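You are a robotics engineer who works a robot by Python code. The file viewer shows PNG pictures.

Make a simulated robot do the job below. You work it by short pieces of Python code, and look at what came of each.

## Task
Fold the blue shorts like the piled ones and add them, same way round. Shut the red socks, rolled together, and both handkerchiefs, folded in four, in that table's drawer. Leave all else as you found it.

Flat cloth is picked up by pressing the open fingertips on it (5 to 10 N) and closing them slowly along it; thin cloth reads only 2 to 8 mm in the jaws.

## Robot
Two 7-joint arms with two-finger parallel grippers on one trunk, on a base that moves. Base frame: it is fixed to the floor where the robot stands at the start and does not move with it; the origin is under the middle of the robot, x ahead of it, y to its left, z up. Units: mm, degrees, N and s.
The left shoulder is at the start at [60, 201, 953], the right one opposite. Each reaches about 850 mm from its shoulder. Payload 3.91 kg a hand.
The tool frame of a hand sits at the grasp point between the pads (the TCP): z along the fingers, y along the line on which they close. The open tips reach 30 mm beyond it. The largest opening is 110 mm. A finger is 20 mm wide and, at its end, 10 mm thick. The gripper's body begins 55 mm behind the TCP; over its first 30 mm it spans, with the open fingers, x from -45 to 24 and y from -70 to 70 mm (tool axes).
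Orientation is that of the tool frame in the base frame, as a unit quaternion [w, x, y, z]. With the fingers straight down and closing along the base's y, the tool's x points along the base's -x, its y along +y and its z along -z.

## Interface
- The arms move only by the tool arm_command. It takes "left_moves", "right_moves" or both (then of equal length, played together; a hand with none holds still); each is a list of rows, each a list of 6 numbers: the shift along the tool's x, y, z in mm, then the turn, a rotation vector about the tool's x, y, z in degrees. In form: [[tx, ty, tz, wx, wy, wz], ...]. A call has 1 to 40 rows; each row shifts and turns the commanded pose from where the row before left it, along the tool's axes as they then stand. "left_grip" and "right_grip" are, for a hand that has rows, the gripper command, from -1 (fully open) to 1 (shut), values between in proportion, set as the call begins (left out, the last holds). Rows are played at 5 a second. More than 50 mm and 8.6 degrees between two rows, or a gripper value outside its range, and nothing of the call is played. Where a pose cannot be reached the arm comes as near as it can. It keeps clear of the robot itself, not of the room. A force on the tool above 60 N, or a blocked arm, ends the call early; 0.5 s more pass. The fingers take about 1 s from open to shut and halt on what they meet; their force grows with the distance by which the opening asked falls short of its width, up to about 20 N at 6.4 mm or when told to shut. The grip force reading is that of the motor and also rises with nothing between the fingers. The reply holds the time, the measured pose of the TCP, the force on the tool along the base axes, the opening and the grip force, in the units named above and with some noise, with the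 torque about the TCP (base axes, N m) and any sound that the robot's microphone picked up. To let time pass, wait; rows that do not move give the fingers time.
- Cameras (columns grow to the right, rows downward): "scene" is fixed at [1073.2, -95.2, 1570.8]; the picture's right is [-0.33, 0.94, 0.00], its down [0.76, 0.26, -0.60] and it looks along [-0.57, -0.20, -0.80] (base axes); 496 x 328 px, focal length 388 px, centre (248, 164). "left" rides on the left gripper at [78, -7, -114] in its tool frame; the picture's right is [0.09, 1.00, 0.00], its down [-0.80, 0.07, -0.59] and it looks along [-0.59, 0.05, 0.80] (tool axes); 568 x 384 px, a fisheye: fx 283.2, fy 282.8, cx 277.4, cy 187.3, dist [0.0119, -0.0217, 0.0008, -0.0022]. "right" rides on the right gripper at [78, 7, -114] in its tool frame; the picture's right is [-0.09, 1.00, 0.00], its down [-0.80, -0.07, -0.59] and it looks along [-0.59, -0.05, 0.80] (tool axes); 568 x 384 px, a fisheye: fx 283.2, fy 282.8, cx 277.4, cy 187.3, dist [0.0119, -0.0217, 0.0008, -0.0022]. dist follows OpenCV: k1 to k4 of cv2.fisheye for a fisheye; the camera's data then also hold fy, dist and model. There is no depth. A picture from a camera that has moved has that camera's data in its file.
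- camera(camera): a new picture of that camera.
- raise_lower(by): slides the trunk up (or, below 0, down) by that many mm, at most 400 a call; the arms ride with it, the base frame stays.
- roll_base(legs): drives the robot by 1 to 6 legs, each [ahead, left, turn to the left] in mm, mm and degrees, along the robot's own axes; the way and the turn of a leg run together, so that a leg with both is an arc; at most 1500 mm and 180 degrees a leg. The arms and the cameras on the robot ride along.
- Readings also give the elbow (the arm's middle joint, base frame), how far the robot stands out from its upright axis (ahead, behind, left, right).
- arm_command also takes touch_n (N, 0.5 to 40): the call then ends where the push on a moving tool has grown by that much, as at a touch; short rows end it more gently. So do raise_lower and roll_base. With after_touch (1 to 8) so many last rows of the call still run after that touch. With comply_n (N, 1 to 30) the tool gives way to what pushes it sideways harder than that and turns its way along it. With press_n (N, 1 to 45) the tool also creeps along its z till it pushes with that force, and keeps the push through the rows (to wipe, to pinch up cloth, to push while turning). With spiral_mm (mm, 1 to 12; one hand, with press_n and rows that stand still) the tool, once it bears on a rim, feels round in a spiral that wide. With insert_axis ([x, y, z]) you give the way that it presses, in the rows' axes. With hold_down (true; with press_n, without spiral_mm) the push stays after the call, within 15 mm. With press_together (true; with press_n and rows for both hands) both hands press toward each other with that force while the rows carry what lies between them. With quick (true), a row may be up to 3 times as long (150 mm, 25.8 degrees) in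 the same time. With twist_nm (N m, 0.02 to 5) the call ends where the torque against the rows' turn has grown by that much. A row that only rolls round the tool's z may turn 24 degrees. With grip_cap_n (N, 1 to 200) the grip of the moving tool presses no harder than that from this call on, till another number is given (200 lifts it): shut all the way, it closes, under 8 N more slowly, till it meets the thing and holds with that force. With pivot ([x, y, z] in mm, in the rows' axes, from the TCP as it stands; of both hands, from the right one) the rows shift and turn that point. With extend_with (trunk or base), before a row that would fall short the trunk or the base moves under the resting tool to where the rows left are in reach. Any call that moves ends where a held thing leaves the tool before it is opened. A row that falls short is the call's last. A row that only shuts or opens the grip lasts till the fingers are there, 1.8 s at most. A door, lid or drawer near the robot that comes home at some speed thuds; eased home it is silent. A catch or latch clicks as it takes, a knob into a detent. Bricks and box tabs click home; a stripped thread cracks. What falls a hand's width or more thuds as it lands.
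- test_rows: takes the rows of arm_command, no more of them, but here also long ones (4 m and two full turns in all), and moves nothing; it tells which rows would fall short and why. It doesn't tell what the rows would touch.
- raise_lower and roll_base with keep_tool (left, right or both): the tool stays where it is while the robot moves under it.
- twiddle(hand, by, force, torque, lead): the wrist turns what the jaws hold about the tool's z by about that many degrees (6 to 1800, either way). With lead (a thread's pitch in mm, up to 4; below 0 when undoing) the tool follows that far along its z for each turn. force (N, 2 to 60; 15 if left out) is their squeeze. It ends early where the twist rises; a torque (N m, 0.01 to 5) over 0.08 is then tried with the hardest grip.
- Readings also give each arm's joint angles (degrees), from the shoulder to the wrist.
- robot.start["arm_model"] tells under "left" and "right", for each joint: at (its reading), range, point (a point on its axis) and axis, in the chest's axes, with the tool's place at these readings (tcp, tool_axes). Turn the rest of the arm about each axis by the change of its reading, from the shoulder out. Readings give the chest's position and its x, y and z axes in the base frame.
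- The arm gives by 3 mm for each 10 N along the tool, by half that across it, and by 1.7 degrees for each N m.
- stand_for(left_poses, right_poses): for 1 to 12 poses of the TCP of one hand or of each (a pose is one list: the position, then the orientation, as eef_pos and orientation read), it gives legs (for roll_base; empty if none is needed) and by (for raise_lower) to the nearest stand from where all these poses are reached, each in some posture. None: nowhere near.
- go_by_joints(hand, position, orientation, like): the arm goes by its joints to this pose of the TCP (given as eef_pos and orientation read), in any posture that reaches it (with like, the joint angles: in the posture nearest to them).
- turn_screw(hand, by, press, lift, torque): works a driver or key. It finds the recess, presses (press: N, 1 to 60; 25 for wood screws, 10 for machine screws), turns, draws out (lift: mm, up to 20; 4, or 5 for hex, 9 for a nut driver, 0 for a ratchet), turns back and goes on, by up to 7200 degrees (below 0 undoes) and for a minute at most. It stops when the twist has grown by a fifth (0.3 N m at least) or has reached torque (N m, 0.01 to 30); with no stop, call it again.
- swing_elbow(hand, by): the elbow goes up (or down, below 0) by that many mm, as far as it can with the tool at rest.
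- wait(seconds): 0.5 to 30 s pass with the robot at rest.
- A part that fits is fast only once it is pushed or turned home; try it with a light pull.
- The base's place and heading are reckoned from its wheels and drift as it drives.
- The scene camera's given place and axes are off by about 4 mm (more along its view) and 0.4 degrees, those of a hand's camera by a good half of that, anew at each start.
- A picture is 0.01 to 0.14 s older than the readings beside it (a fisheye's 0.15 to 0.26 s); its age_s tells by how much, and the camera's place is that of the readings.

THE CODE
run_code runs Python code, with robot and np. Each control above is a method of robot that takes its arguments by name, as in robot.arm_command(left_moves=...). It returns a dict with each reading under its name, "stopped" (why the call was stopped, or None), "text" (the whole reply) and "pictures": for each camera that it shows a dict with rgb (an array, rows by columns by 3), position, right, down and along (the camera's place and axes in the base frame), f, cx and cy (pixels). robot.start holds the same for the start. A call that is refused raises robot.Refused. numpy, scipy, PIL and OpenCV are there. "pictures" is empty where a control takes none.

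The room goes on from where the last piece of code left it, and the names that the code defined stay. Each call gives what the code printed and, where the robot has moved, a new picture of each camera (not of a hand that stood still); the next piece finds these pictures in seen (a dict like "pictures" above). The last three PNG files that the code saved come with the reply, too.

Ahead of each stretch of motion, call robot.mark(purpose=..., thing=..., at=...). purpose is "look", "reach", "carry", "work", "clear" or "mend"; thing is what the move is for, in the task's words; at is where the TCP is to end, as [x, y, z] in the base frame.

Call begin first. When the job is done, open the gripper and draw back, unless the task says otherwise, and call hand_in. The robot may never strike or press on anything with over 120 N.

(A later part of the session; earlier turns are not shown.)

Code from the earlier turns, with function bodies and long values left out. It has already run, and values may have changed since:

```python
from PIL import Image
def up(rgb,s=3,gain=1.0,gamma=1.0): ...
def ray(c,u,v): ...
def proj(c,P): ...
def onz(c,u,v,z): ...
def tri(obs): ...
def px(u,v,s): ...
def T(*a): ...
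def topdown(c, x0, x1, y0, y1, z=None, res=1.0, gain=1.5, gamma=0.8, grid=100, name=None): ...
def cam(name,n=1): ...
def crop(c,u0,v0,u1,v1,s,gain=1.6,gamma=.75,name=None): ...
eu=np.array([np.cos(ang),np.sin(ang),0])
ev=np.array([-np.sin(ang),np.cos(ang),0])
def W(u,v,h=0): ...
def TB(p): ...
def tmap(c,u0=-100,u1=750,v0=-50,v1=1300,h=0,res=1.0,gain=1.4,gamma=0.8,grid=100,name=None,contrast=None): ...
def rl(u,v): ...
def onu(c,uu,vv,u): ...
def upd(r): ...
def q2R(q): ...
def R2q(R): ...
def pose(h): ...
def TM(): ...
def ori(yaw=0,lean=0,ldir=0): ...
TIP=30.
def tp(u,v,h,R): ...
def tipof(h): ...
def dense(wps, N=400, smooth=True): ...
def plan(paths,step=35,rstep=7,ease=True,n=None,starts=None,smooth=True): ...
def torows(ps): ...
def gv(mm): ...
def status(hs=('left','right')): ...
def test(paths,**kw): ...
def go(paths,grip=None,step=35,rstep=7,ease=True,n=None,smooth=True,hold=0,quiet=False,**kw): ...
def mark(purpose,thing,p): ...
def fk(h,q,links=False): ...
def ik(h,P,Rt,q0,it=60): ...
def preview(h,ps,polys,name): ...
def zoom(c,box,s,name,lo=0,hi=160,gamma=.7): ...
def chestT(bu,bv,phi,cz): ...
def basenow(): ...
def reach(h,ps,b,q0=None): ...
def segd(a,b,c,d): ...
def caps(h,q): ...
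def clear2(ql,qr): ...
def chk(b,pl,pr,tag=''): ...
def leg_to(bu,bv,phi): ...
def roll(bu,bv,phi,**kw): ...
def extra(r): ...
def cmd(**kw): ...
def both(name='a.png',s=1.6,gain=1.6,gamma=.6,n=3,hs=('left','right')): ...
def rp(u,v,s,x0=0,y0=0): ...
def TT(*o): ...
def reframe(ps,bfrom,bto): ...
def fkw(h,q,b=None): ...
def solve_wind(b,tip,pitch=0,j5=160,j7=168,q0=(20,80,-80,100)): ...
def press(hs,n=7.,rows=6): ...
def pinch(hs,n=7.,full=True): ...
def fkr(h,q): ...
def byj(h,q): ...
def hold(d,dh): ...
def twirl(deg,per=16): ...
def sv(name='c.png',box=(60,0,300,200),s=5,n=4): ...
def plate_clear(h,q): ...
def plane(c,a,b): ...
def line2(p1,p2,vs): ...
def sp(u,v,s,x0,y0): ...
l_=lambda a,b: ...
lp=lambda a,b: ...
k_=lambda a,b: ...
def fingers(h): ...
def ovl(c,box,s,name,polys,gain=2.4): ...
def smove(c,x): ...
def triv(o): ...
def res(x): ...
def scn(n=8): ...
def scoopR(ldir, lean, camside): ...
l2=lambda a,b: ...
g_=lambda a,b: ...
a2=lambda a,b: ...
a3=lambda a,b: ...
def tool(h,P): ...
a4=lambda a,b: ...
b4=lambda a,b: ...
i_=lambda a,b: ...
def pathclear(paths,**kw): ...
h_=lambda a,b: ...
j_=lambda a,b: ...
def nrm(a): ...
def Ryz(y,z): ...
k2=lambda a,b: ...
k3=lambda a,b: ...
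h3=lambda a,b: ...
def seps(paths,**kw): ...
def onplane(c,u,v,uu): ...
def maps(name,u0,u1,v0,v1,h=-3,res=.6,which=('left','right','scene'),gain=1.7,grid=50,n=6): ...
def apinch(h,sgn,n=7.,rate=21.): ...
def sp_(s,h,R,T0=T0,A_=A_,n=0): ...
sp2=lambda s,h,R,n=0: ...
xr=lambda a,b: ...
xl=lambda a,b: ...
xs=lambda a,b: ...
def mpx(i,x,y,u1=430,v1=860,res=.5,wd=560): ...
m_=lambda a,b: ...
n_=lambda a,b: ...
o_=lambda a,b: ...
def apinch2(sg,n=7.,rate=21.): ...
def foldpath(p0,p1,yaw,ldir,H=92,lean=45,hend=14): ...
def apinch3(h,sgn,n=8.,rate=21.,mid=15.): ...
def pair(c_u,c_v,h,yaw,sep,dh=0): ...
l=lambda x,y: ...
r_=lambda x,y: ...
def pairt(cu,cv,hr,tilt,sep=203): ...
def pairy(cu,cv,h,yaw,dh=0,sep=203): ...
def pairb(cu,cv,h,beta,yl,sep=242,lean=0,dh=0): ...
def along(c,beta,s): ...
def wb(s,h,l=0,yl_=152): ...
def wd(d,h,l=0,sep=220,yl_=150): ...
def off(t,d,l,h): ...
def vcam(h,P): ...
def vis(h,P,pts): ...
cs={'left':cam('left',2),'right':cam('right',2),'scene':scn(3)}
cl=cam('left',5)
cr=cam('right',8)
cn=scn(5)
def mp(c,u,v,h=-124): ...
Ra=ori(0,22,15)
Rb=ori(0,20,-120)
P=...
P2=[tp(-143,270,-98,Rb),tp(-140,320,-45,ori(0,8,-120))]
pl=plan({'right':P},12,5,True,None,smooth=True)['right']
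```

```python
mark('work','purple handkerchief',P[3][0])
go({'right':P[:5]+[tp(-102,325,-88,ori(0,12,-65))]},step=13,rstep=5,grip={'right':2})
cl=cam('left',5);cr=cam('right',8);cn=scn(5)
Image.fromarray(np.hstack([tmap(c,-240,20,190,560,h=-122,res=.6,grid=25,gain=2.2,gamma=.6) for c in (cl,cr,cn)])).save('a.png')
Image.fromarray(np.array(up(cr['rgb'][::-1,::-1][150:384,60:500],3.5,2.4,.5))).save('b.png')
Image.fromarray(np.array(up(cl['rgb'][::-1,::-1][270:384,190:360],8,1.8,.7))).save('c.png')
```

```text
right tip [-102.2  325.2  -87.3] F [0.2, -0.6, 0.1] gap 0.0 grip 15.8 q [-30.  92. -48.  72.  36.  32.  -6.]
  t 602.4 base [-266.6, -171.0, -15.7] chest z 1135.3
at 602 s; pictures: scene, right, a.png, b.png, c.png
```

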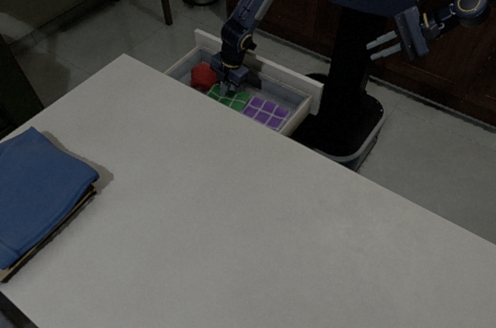

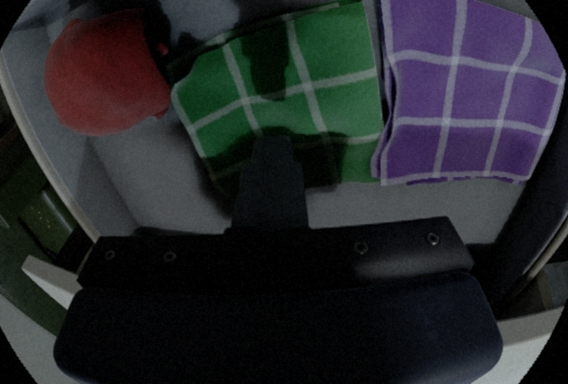

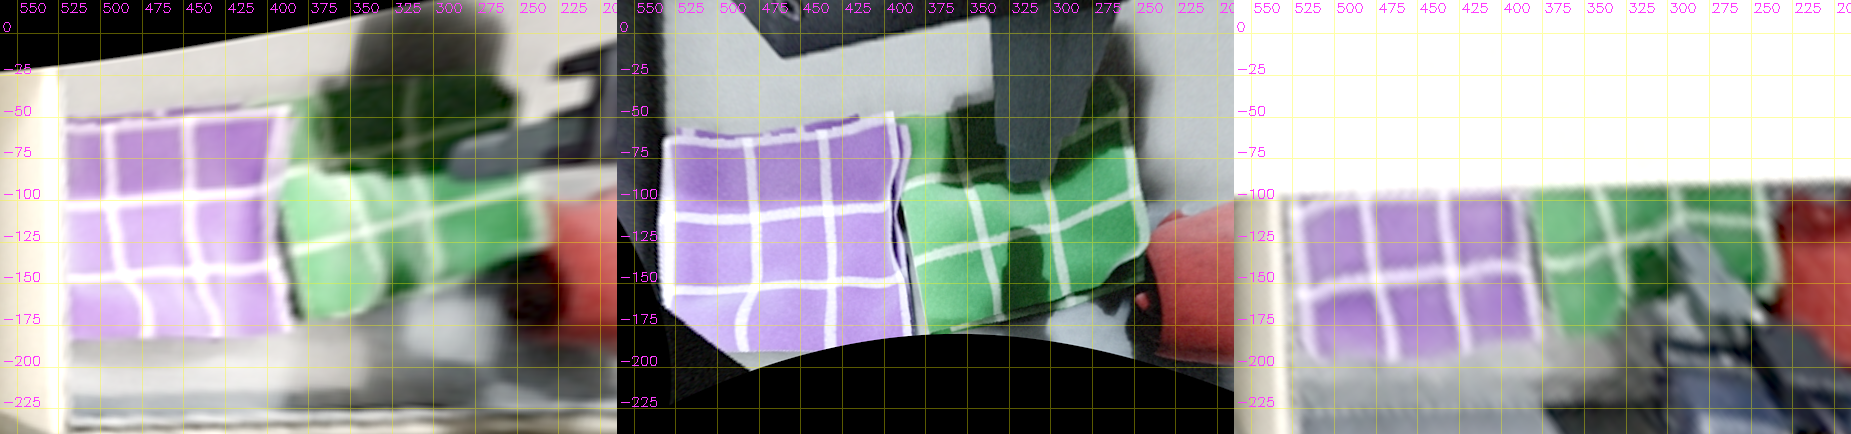

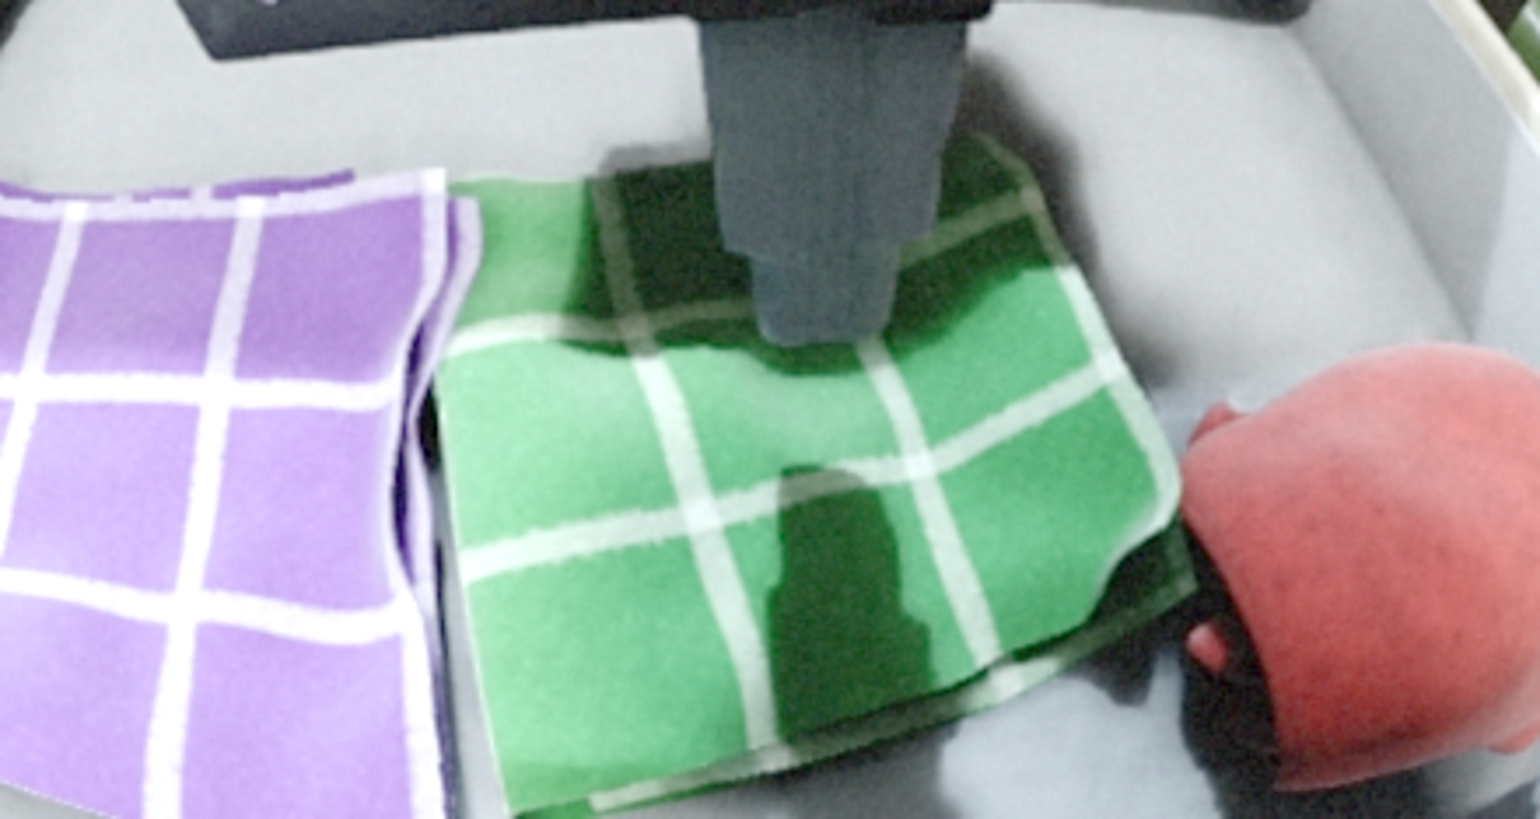

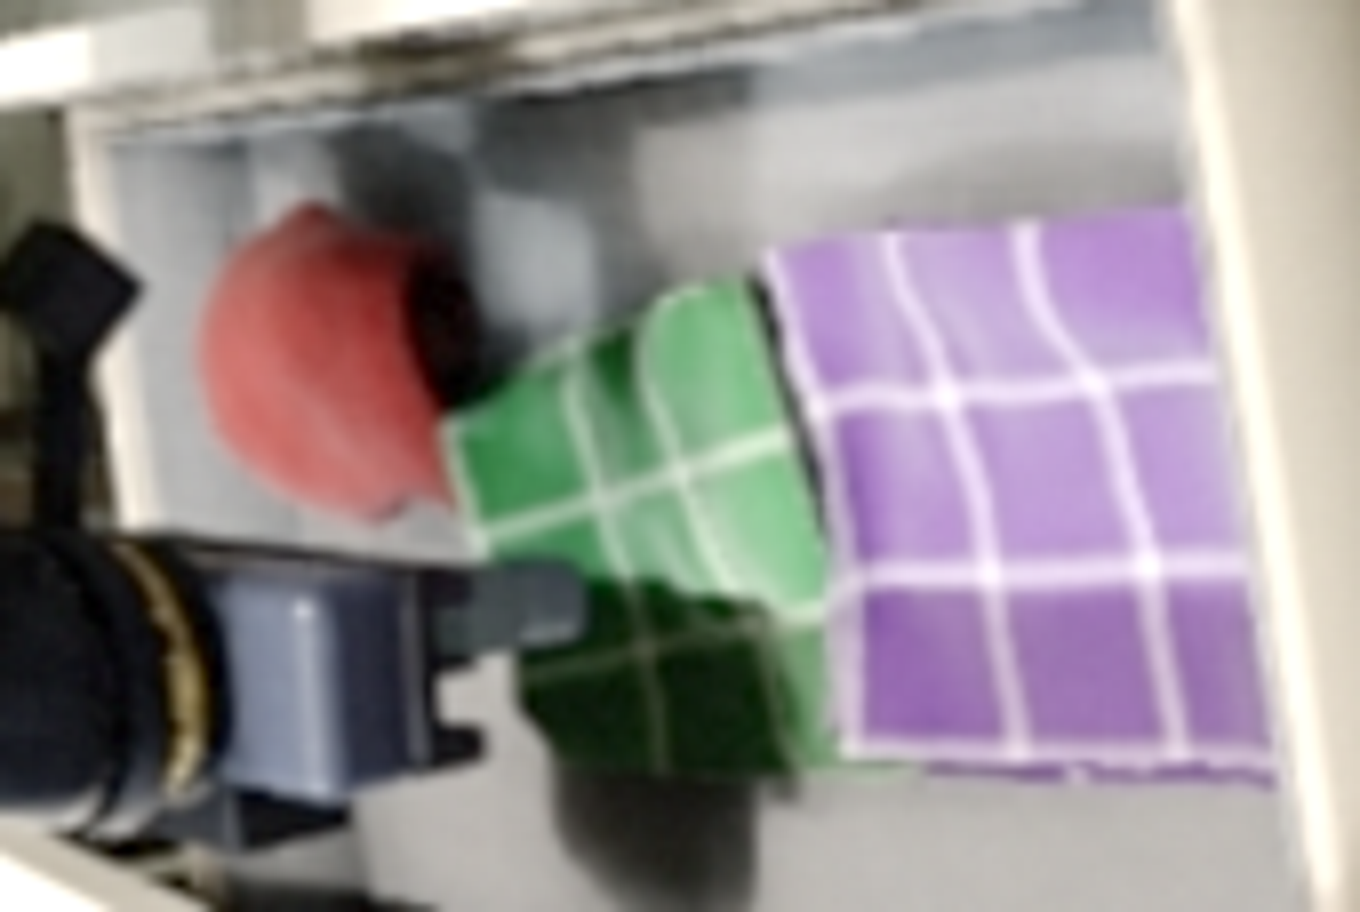

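```python
mark('work','green handkerchief',P[-1][0])
go({'right':[tp(-118,296,-114,Rb),tp(-133,276,-122,Rb),tp(-145,259,-124,Rb),tp(-145,266,-100,Rb),tp(-135,325,-55,ori(0,8,-120))]},step=11,rstep=5)
cl=cam('left',5);cr=cam('right',8);cn=scn(5)
Image.fromarray(np.hstack([tmap(c,-240,20,130,560,h=-122,res=.7,grid=25,gain=2.2,gamma=.6) for c in (cl,cr,cn)])).save('a.png')
Image.fromarray(np.array(up(cr['rgb'][::-1,::-1][150:384,60:500],3.5,2.4,.5))).save('b.png')
Image.fromarray(np.array(up(cl['rgb'][::-1,::-1][270:384,190:360],8,1.8,.7))).save('c.png')
```

```text
right tip [-134.6  325.3  -54.6] F [0.3, -0.5, -0.1] gap 0.0 grip 16.1 q [-30.  86. -46.  76.  34.  42. -10.]
  t 606.6 base [-266.6, -171.0, -15.7] chest z 1132.5
at 607 s; pictures: scene, right, a.png, b.png, c.png
```

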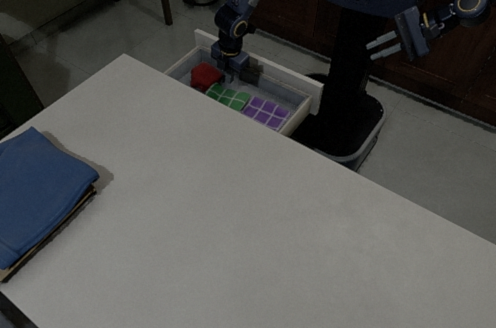

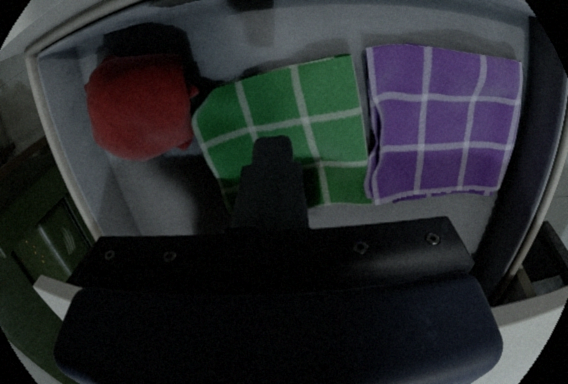

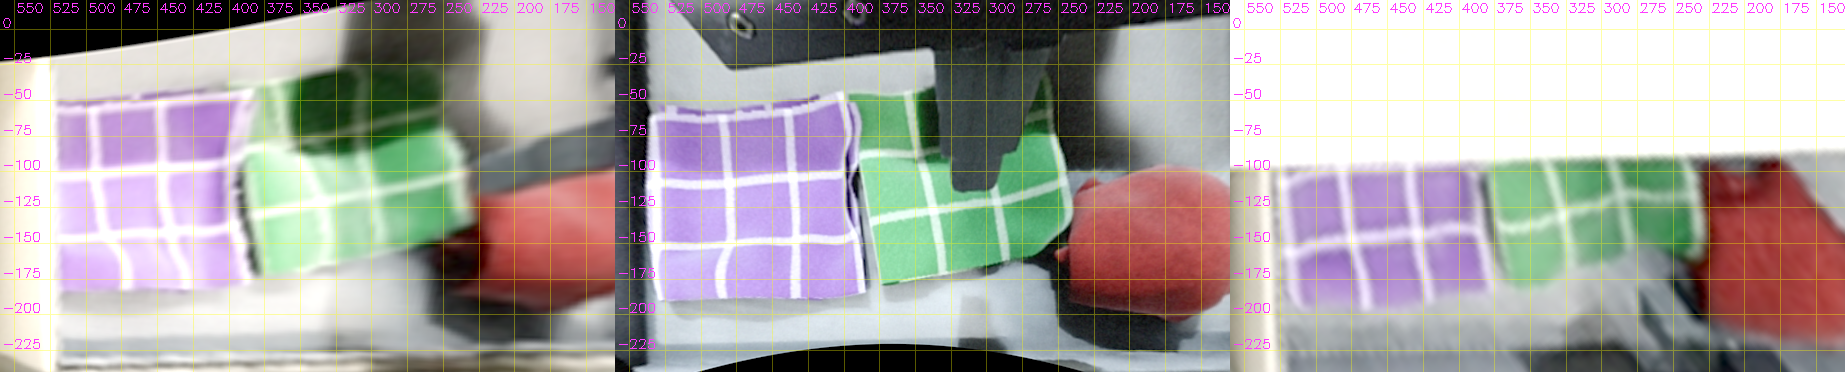

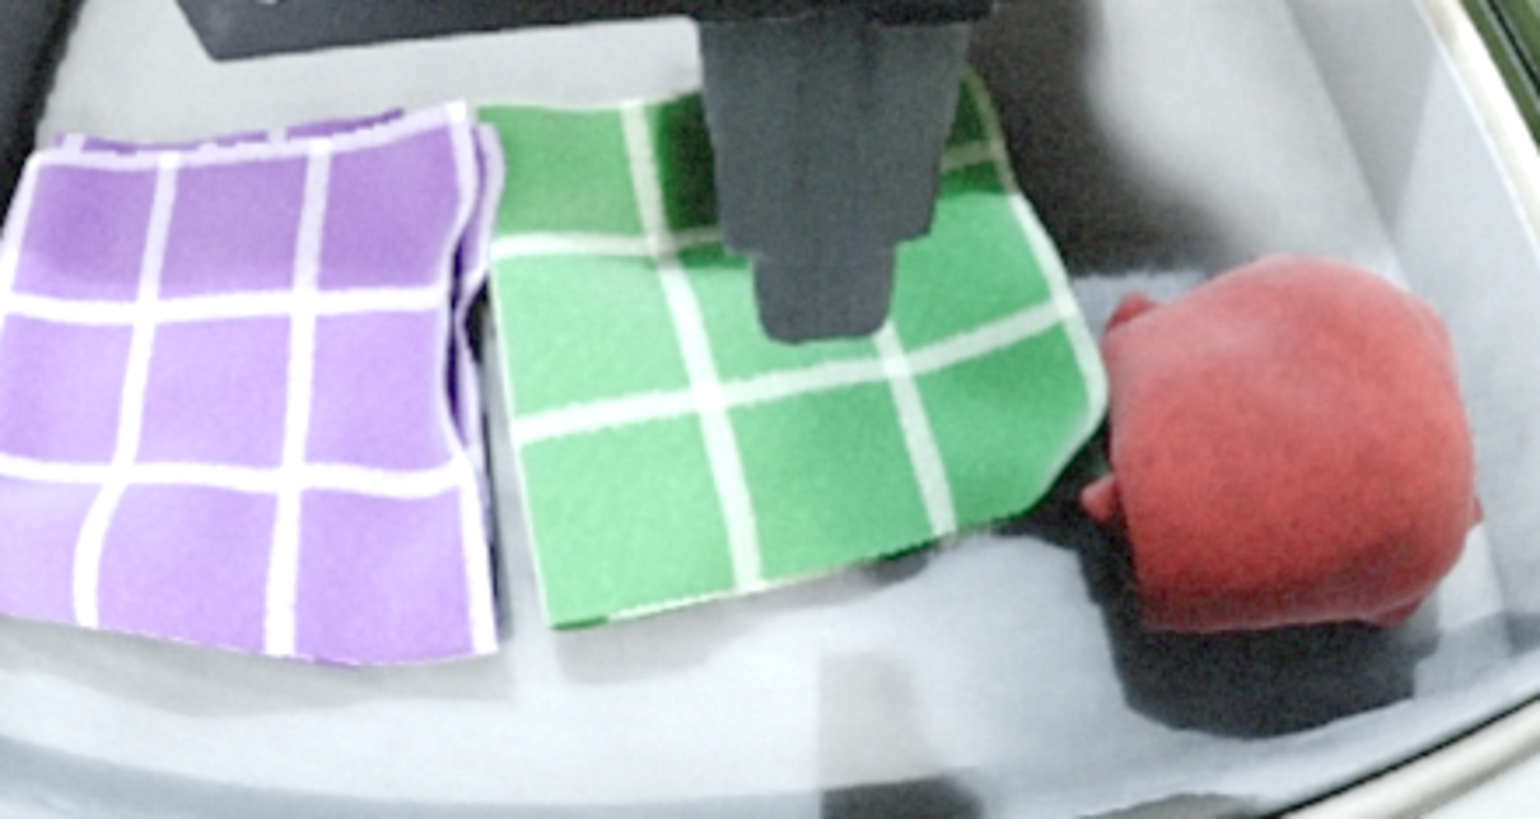

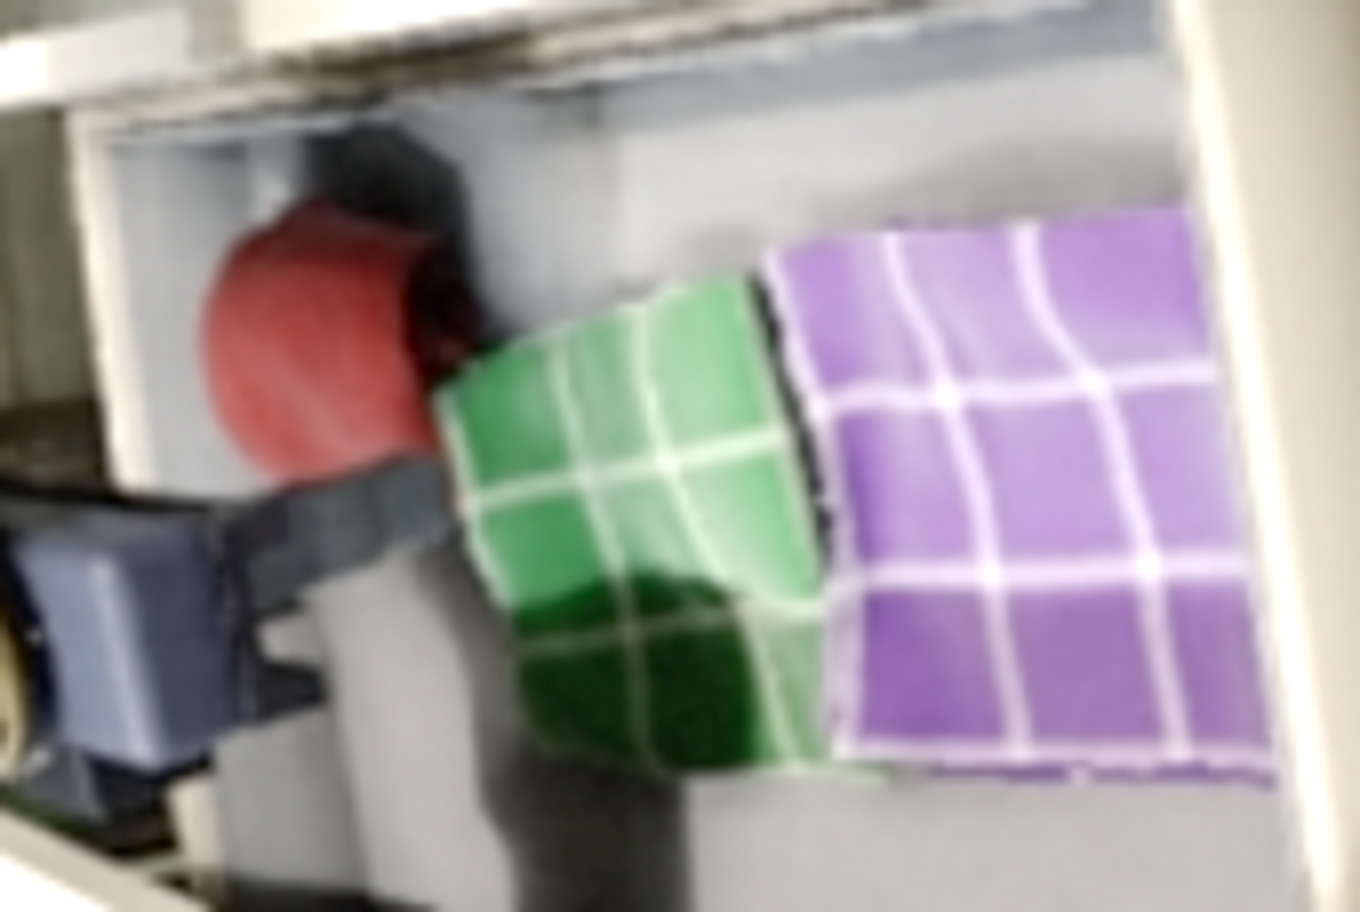

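```python
print('green corner',end=' ');TT(mp(cl,-137,232,-122),mp(cr,-136,248,-122))
print('purple corner',end=' ');TT(mp(cl,-42,385,-122),mp(cr,-45,402,-122))
Image.fromarray(np.hstack([tmap(c,-350,-220,230,440,h=-89.5,res=.3,grid=20,gain=2.0,gamma=.7) for c in (cl,cs['right'])])).save('a.png')
Image.fromarray(np.hstack([tmap(c,-60,60,0,700,h=h,res=.8,grid=20,gain=2.0,gamma=.7) for c,h in ((cr,-25),(cr,0))])).save('b.png')
Rq=ori(0,25,0)
A=[tp(-170,328,0,ori(0,6,-30)),tp(-265,333,18,ori(0,14,0)),tp(-335,335,-30,ori(0,22,0)),tp(-328,335,-109,Rq)]
r=test({'right':A+[tp(-20,337,-109,Rq)]},step=40,rstep=10)
```

```text
green corner [-140.8  255.3 -106.6] [0.0, 0.0]
purple corner [ -50.1  399.3 -110.9] [2.4, 2.4]
right hand would fall short: row 7 (row 7: the arm would meet the robot's body; short by 8.0 mm and 1.0 degrees; another posture of the arm reaches the last pose; with extend_with the robot looks for a place from which the rows are in reach)
at 607 s; pictures: scene, a.png, b.png
```

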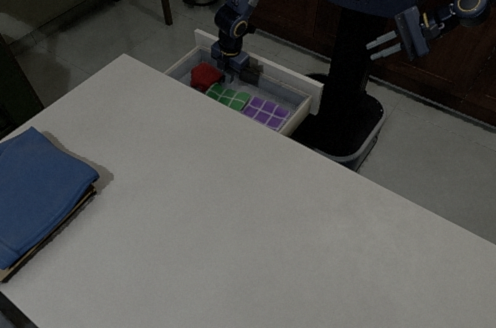

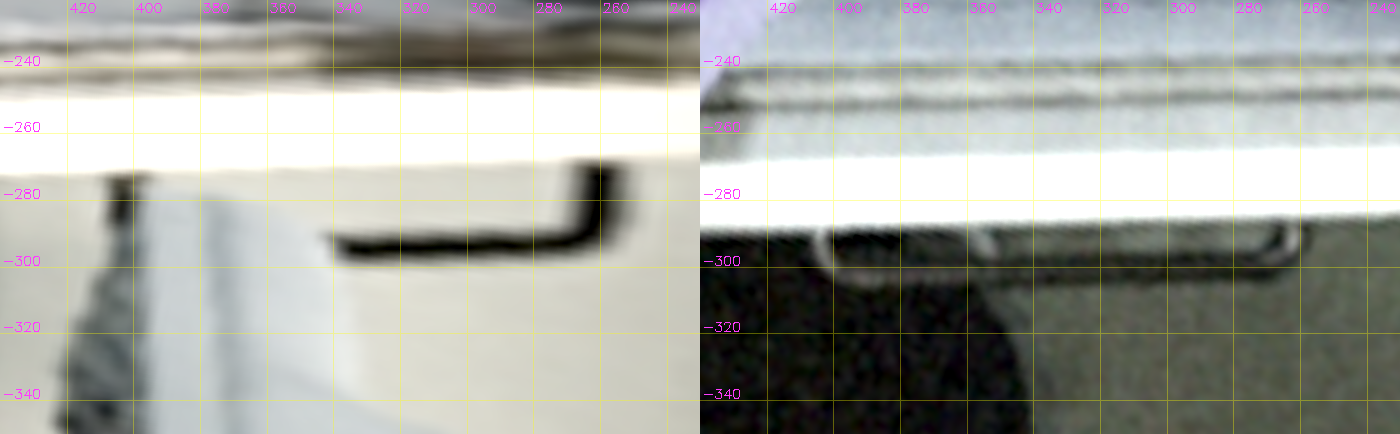

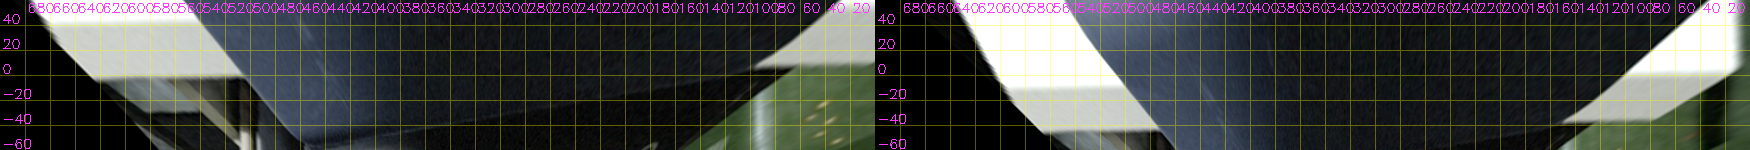

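```python
def hp(ub,th,gap=0):
    t=np.radians(th);n=np.array([np.cos(t),np.sin(t)]);z=np.array([np.sin(t),-np.cos(t)])
    q=np.array([ub,-89.5])-(15+gap)*n+16*z
    return tp(q[0],333+(ub+298)*.022,q[1],ori(0,th,0))
A=[tp(-175,328,-2,ori(0,4,-90)),tp(-262,332,10,ori(0,2,0)),tp(-322,333,-28,ori(0,5,0)),hp(-298,10,12)]
B=[hp(-280,11),hp(-180,19),hp(-60,28),hp(-5,28)]
r=test({'right':A+B},step=30,rstep=10)
print([TB(p+R[:,2]*TIP).round().tolist() for p,R in A+B])
```

```text
every row is in reach
[[-175.0, 328.0, -2.0], [-262.0, 332.0, 10.0], [-322.0, 333.0, -28.0], [-322.0, 333.0, -110.0], [-292.0, 333.0, -108.0], [-189.0, 336.0, -110.0], [-66.0, 338.0, -111.0], [-11.0, 339.0, -111.0]]
at 607 s; pictures: scene
```

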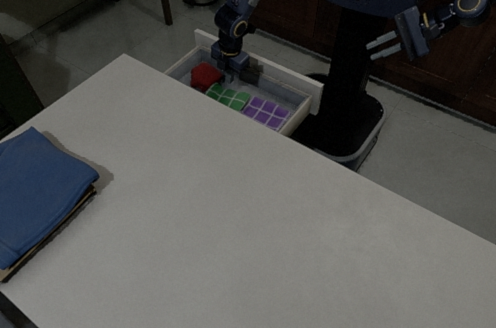

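```python
mark('reach','drawer',A[-1][0])
go({'right':A},step=26,rstep=6)
cl=cam('left',4);cr=cam('right',6)
Image.fromarray(np.hstack([tmap(c,-350,-220,230,440,h=-89.5,res=.3,grid=20,gain=2.0,gamma=.7) for c in (cl,cr)])).save('a.png')
both('b.png');sv('c.png',box=(130,0,370,170),s=5)
```

```text
right tip [-321.8  332.7 -109.8] F [0.4, -0.6, -0.1] gap 0.0 grip 16.1 q [ -2.  78.  -5. 119.  30. -30. -28.]
  t 609.9 base [-266.6, -171.0, -15.7] chest z 1134.8
at 610 s; pictures: scene, right, a.png, b.png, c.png
```

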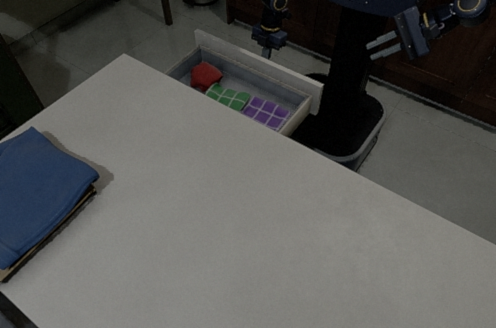

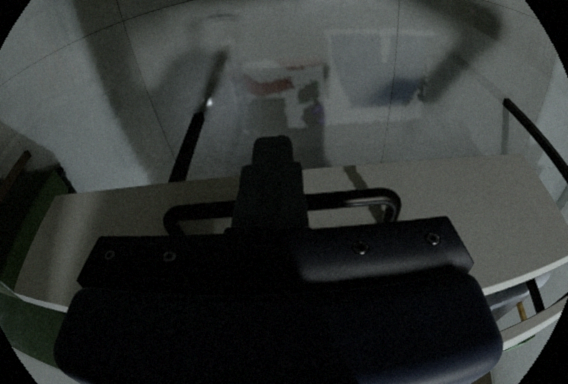

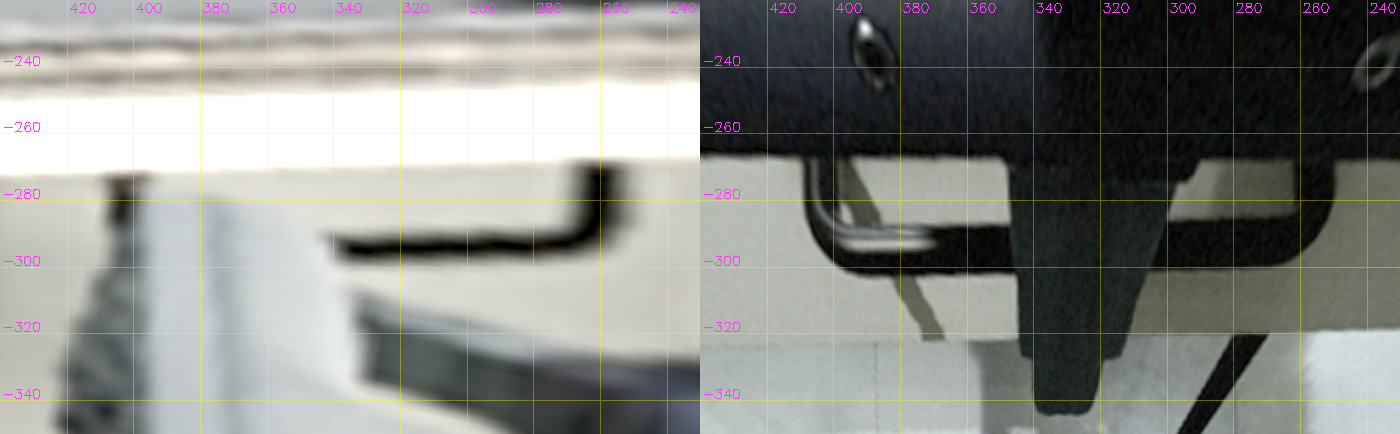

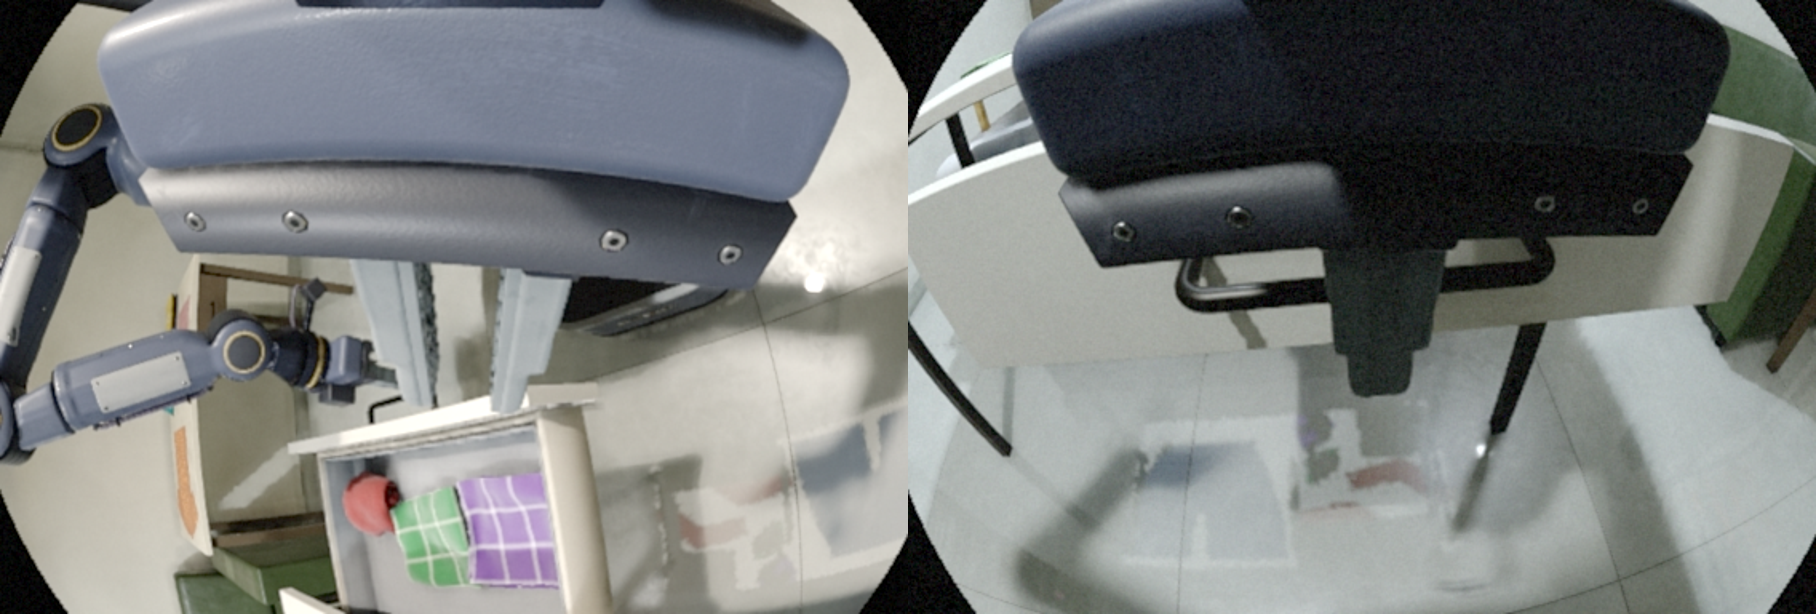

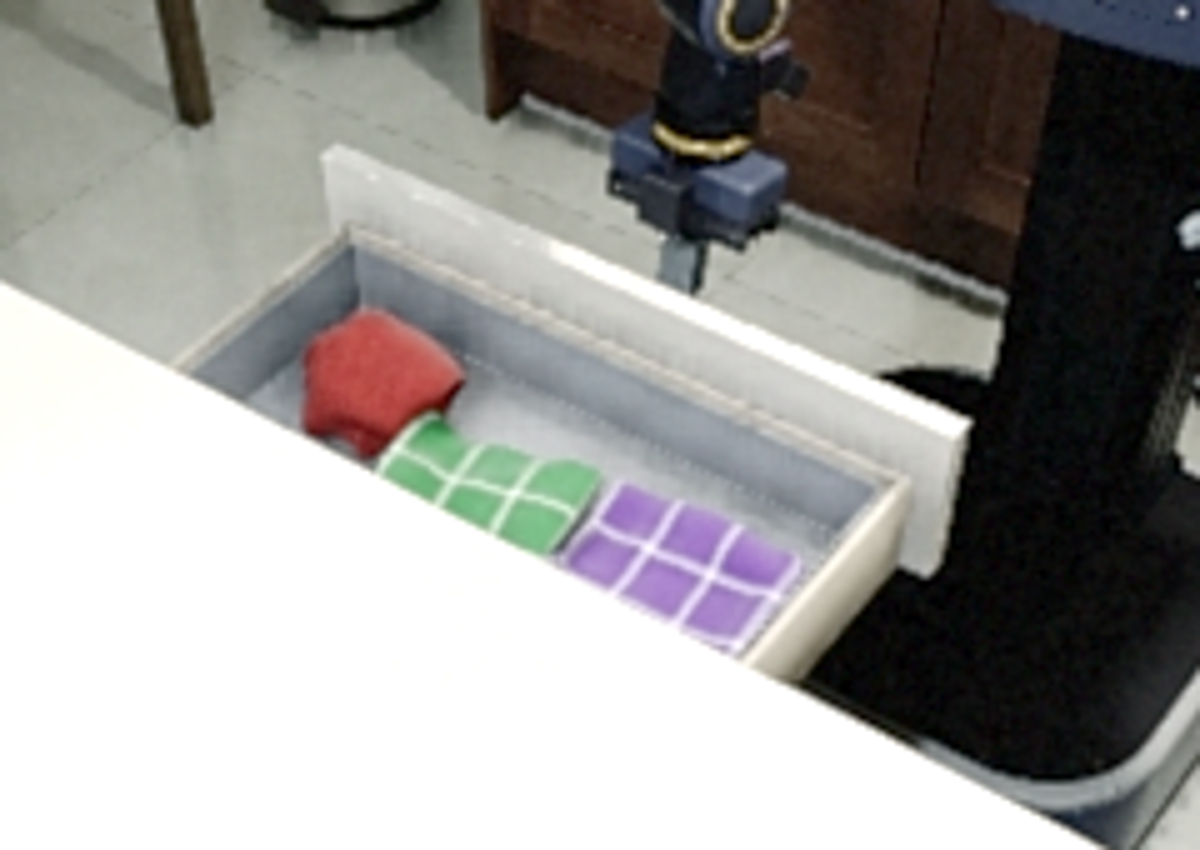

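```python
steps=[5,5,5,6,8,11,14]+[16]*10+[14,11,8,6,4]
ub=-310+np.cumsum(steps);print(ub[-1])
th=np.interp(ub,[-310,-280,-180,-70],[10,11,19,28])
poses=[pose('right')]+[hp(a,b) for a,b in zip(ub,th)]
rows=torows(poses)
print(robot.test_rows(right_moves=rows)['text'])
mark('work','drawer',hp(-15,28)[0])
r=upd(robot.arm_command(right_moves=rows));extra(r);print(r['stopped']);status(['right'])
both('b.png');sv('c.png',box=(100,20,340,190),s=5)
```

```text
-53
every row is in reach
None
  right tip [ -64.4  339.3 -112.9] F [-9.0, 1.3, -2.3] gap 0.0 grip 15.2 q [ -8.  84. -15.  80.  38. -11. -34.]
  t 614.6 base [-266.6, -171.0, -15.7] chest z 1134.3
at 615 s; pictures: scene, right, b.png, c.png
```

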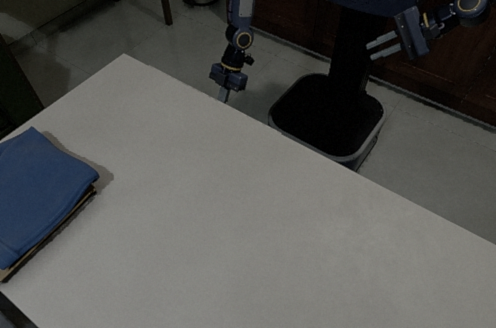

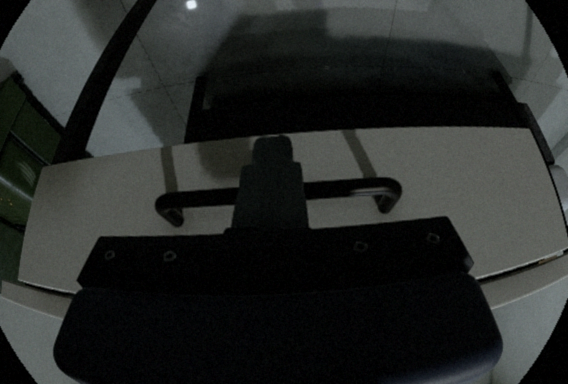

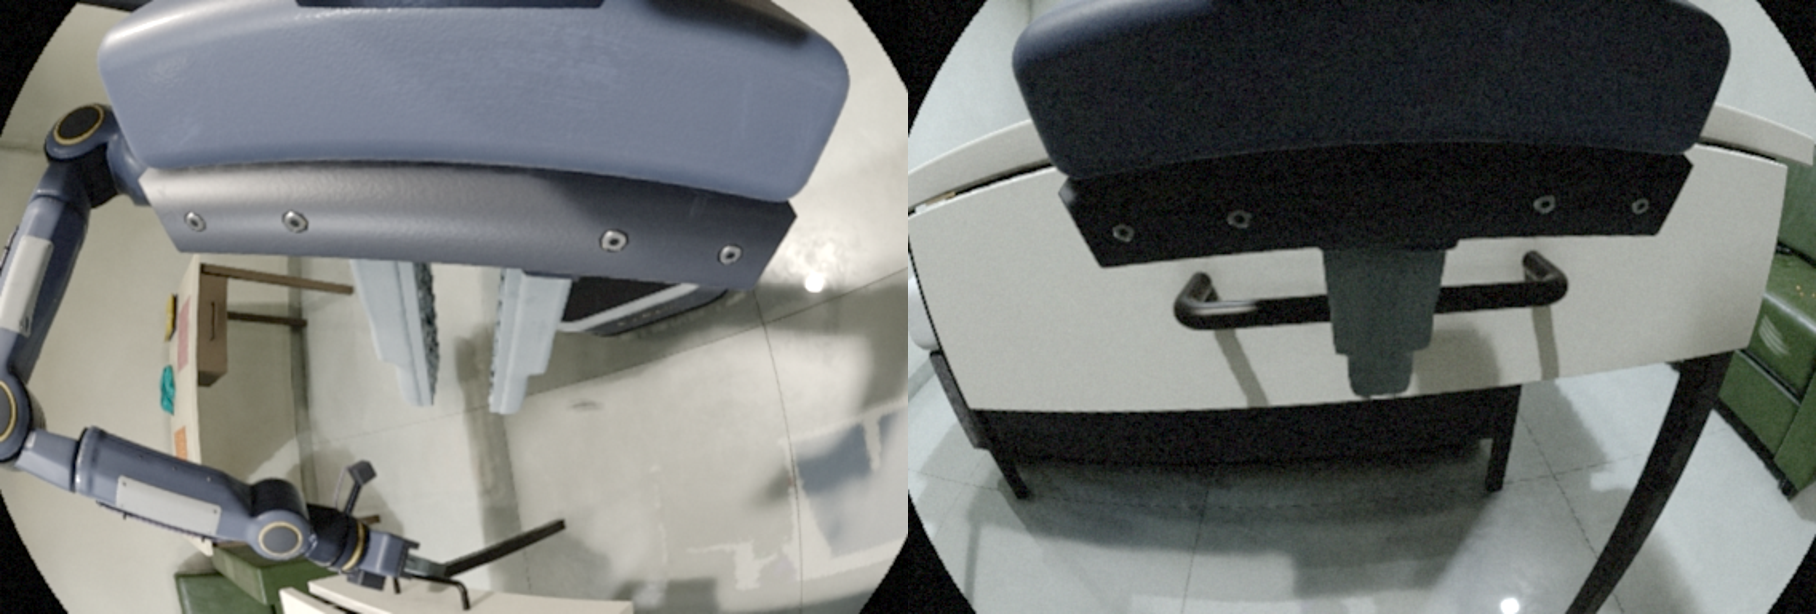

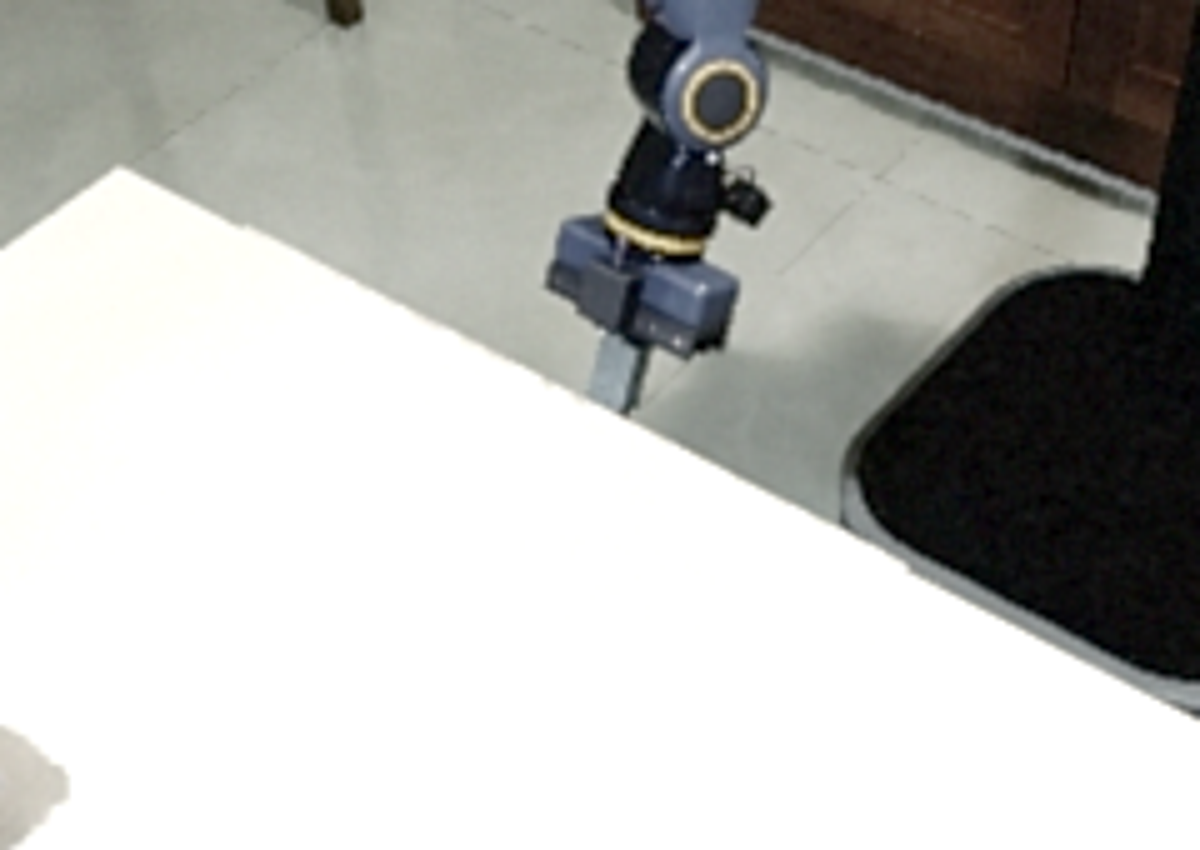

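```python
p,R=pose('right');d=R.T@(eu+.022*ev)
rows=[list(d*4)+[0,0,0]]*8+[list(d*2.5)+[0,0,0]]*10
mark('work','drawer',p+45*eu)
r=upd(robot.arm_command(right_moves=rows,touch_n=14));extra(r);print(r['stopped']);status(['right']);print(r['text'][:600])
both('b.png');sv('c.png',box=(100,20,340,190),s=5)
```

```text
>> heard: thud
  >> stopped in row 12 (right hand): the force on the tool changed by as much as was asked; the commanded pose now lies on the row's line, as far along as the tool got
stopped in row 12 (right hand): the force on the tool changed by as much as was asked; the commanded pose now lies on the row's line, as far along as the tool got
  right tip [ -33.6  340.1 -114.6] F [-1.9, -0.7, -2.0] gap 0.0 grip 15.8 q [-12.  87. -23.  72.  43.  -2. -33.]
  t 618.2 base [-266.2, -171.1, -15.7] chest z 1134.3
time_s: 618.2
left_eef_pos: [184.6, -43.5, 961.9]
left_orientation: [0.413, 0.884, -0.159, 0.151]
left_contact_force: [0.0, 0.0, -0.7]
left_ft_torque: [-0.07, 0.03, 0.05]
left_finger_gap: 18.2
left_grasp_force: 0.1
left_joint angles: [67.8, 37.3, 40.0, 119.2, 23.6, 31.0, 116.7]
left_elbow: [-6.0, 247.0, 1322.0]
right_eef_pos: [288.5, -466.3, 706.2]
right_orientation: [0.227, 0.13, 0.965, -0.033]
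right_contact_force: [-1.9, -0.7, -2.0]
right_ft_torque: [0.13, 0.04, 0.05]
right_finger_gap: 0.0
right_grasp_force: 15.8
right_joint angles: [-12.0, 87.3, -23.1, 72.0, 43.0, -2.1, -33.0]
right_elbow:
at 618 s; pictures: scene, right, b.png, c.png
```

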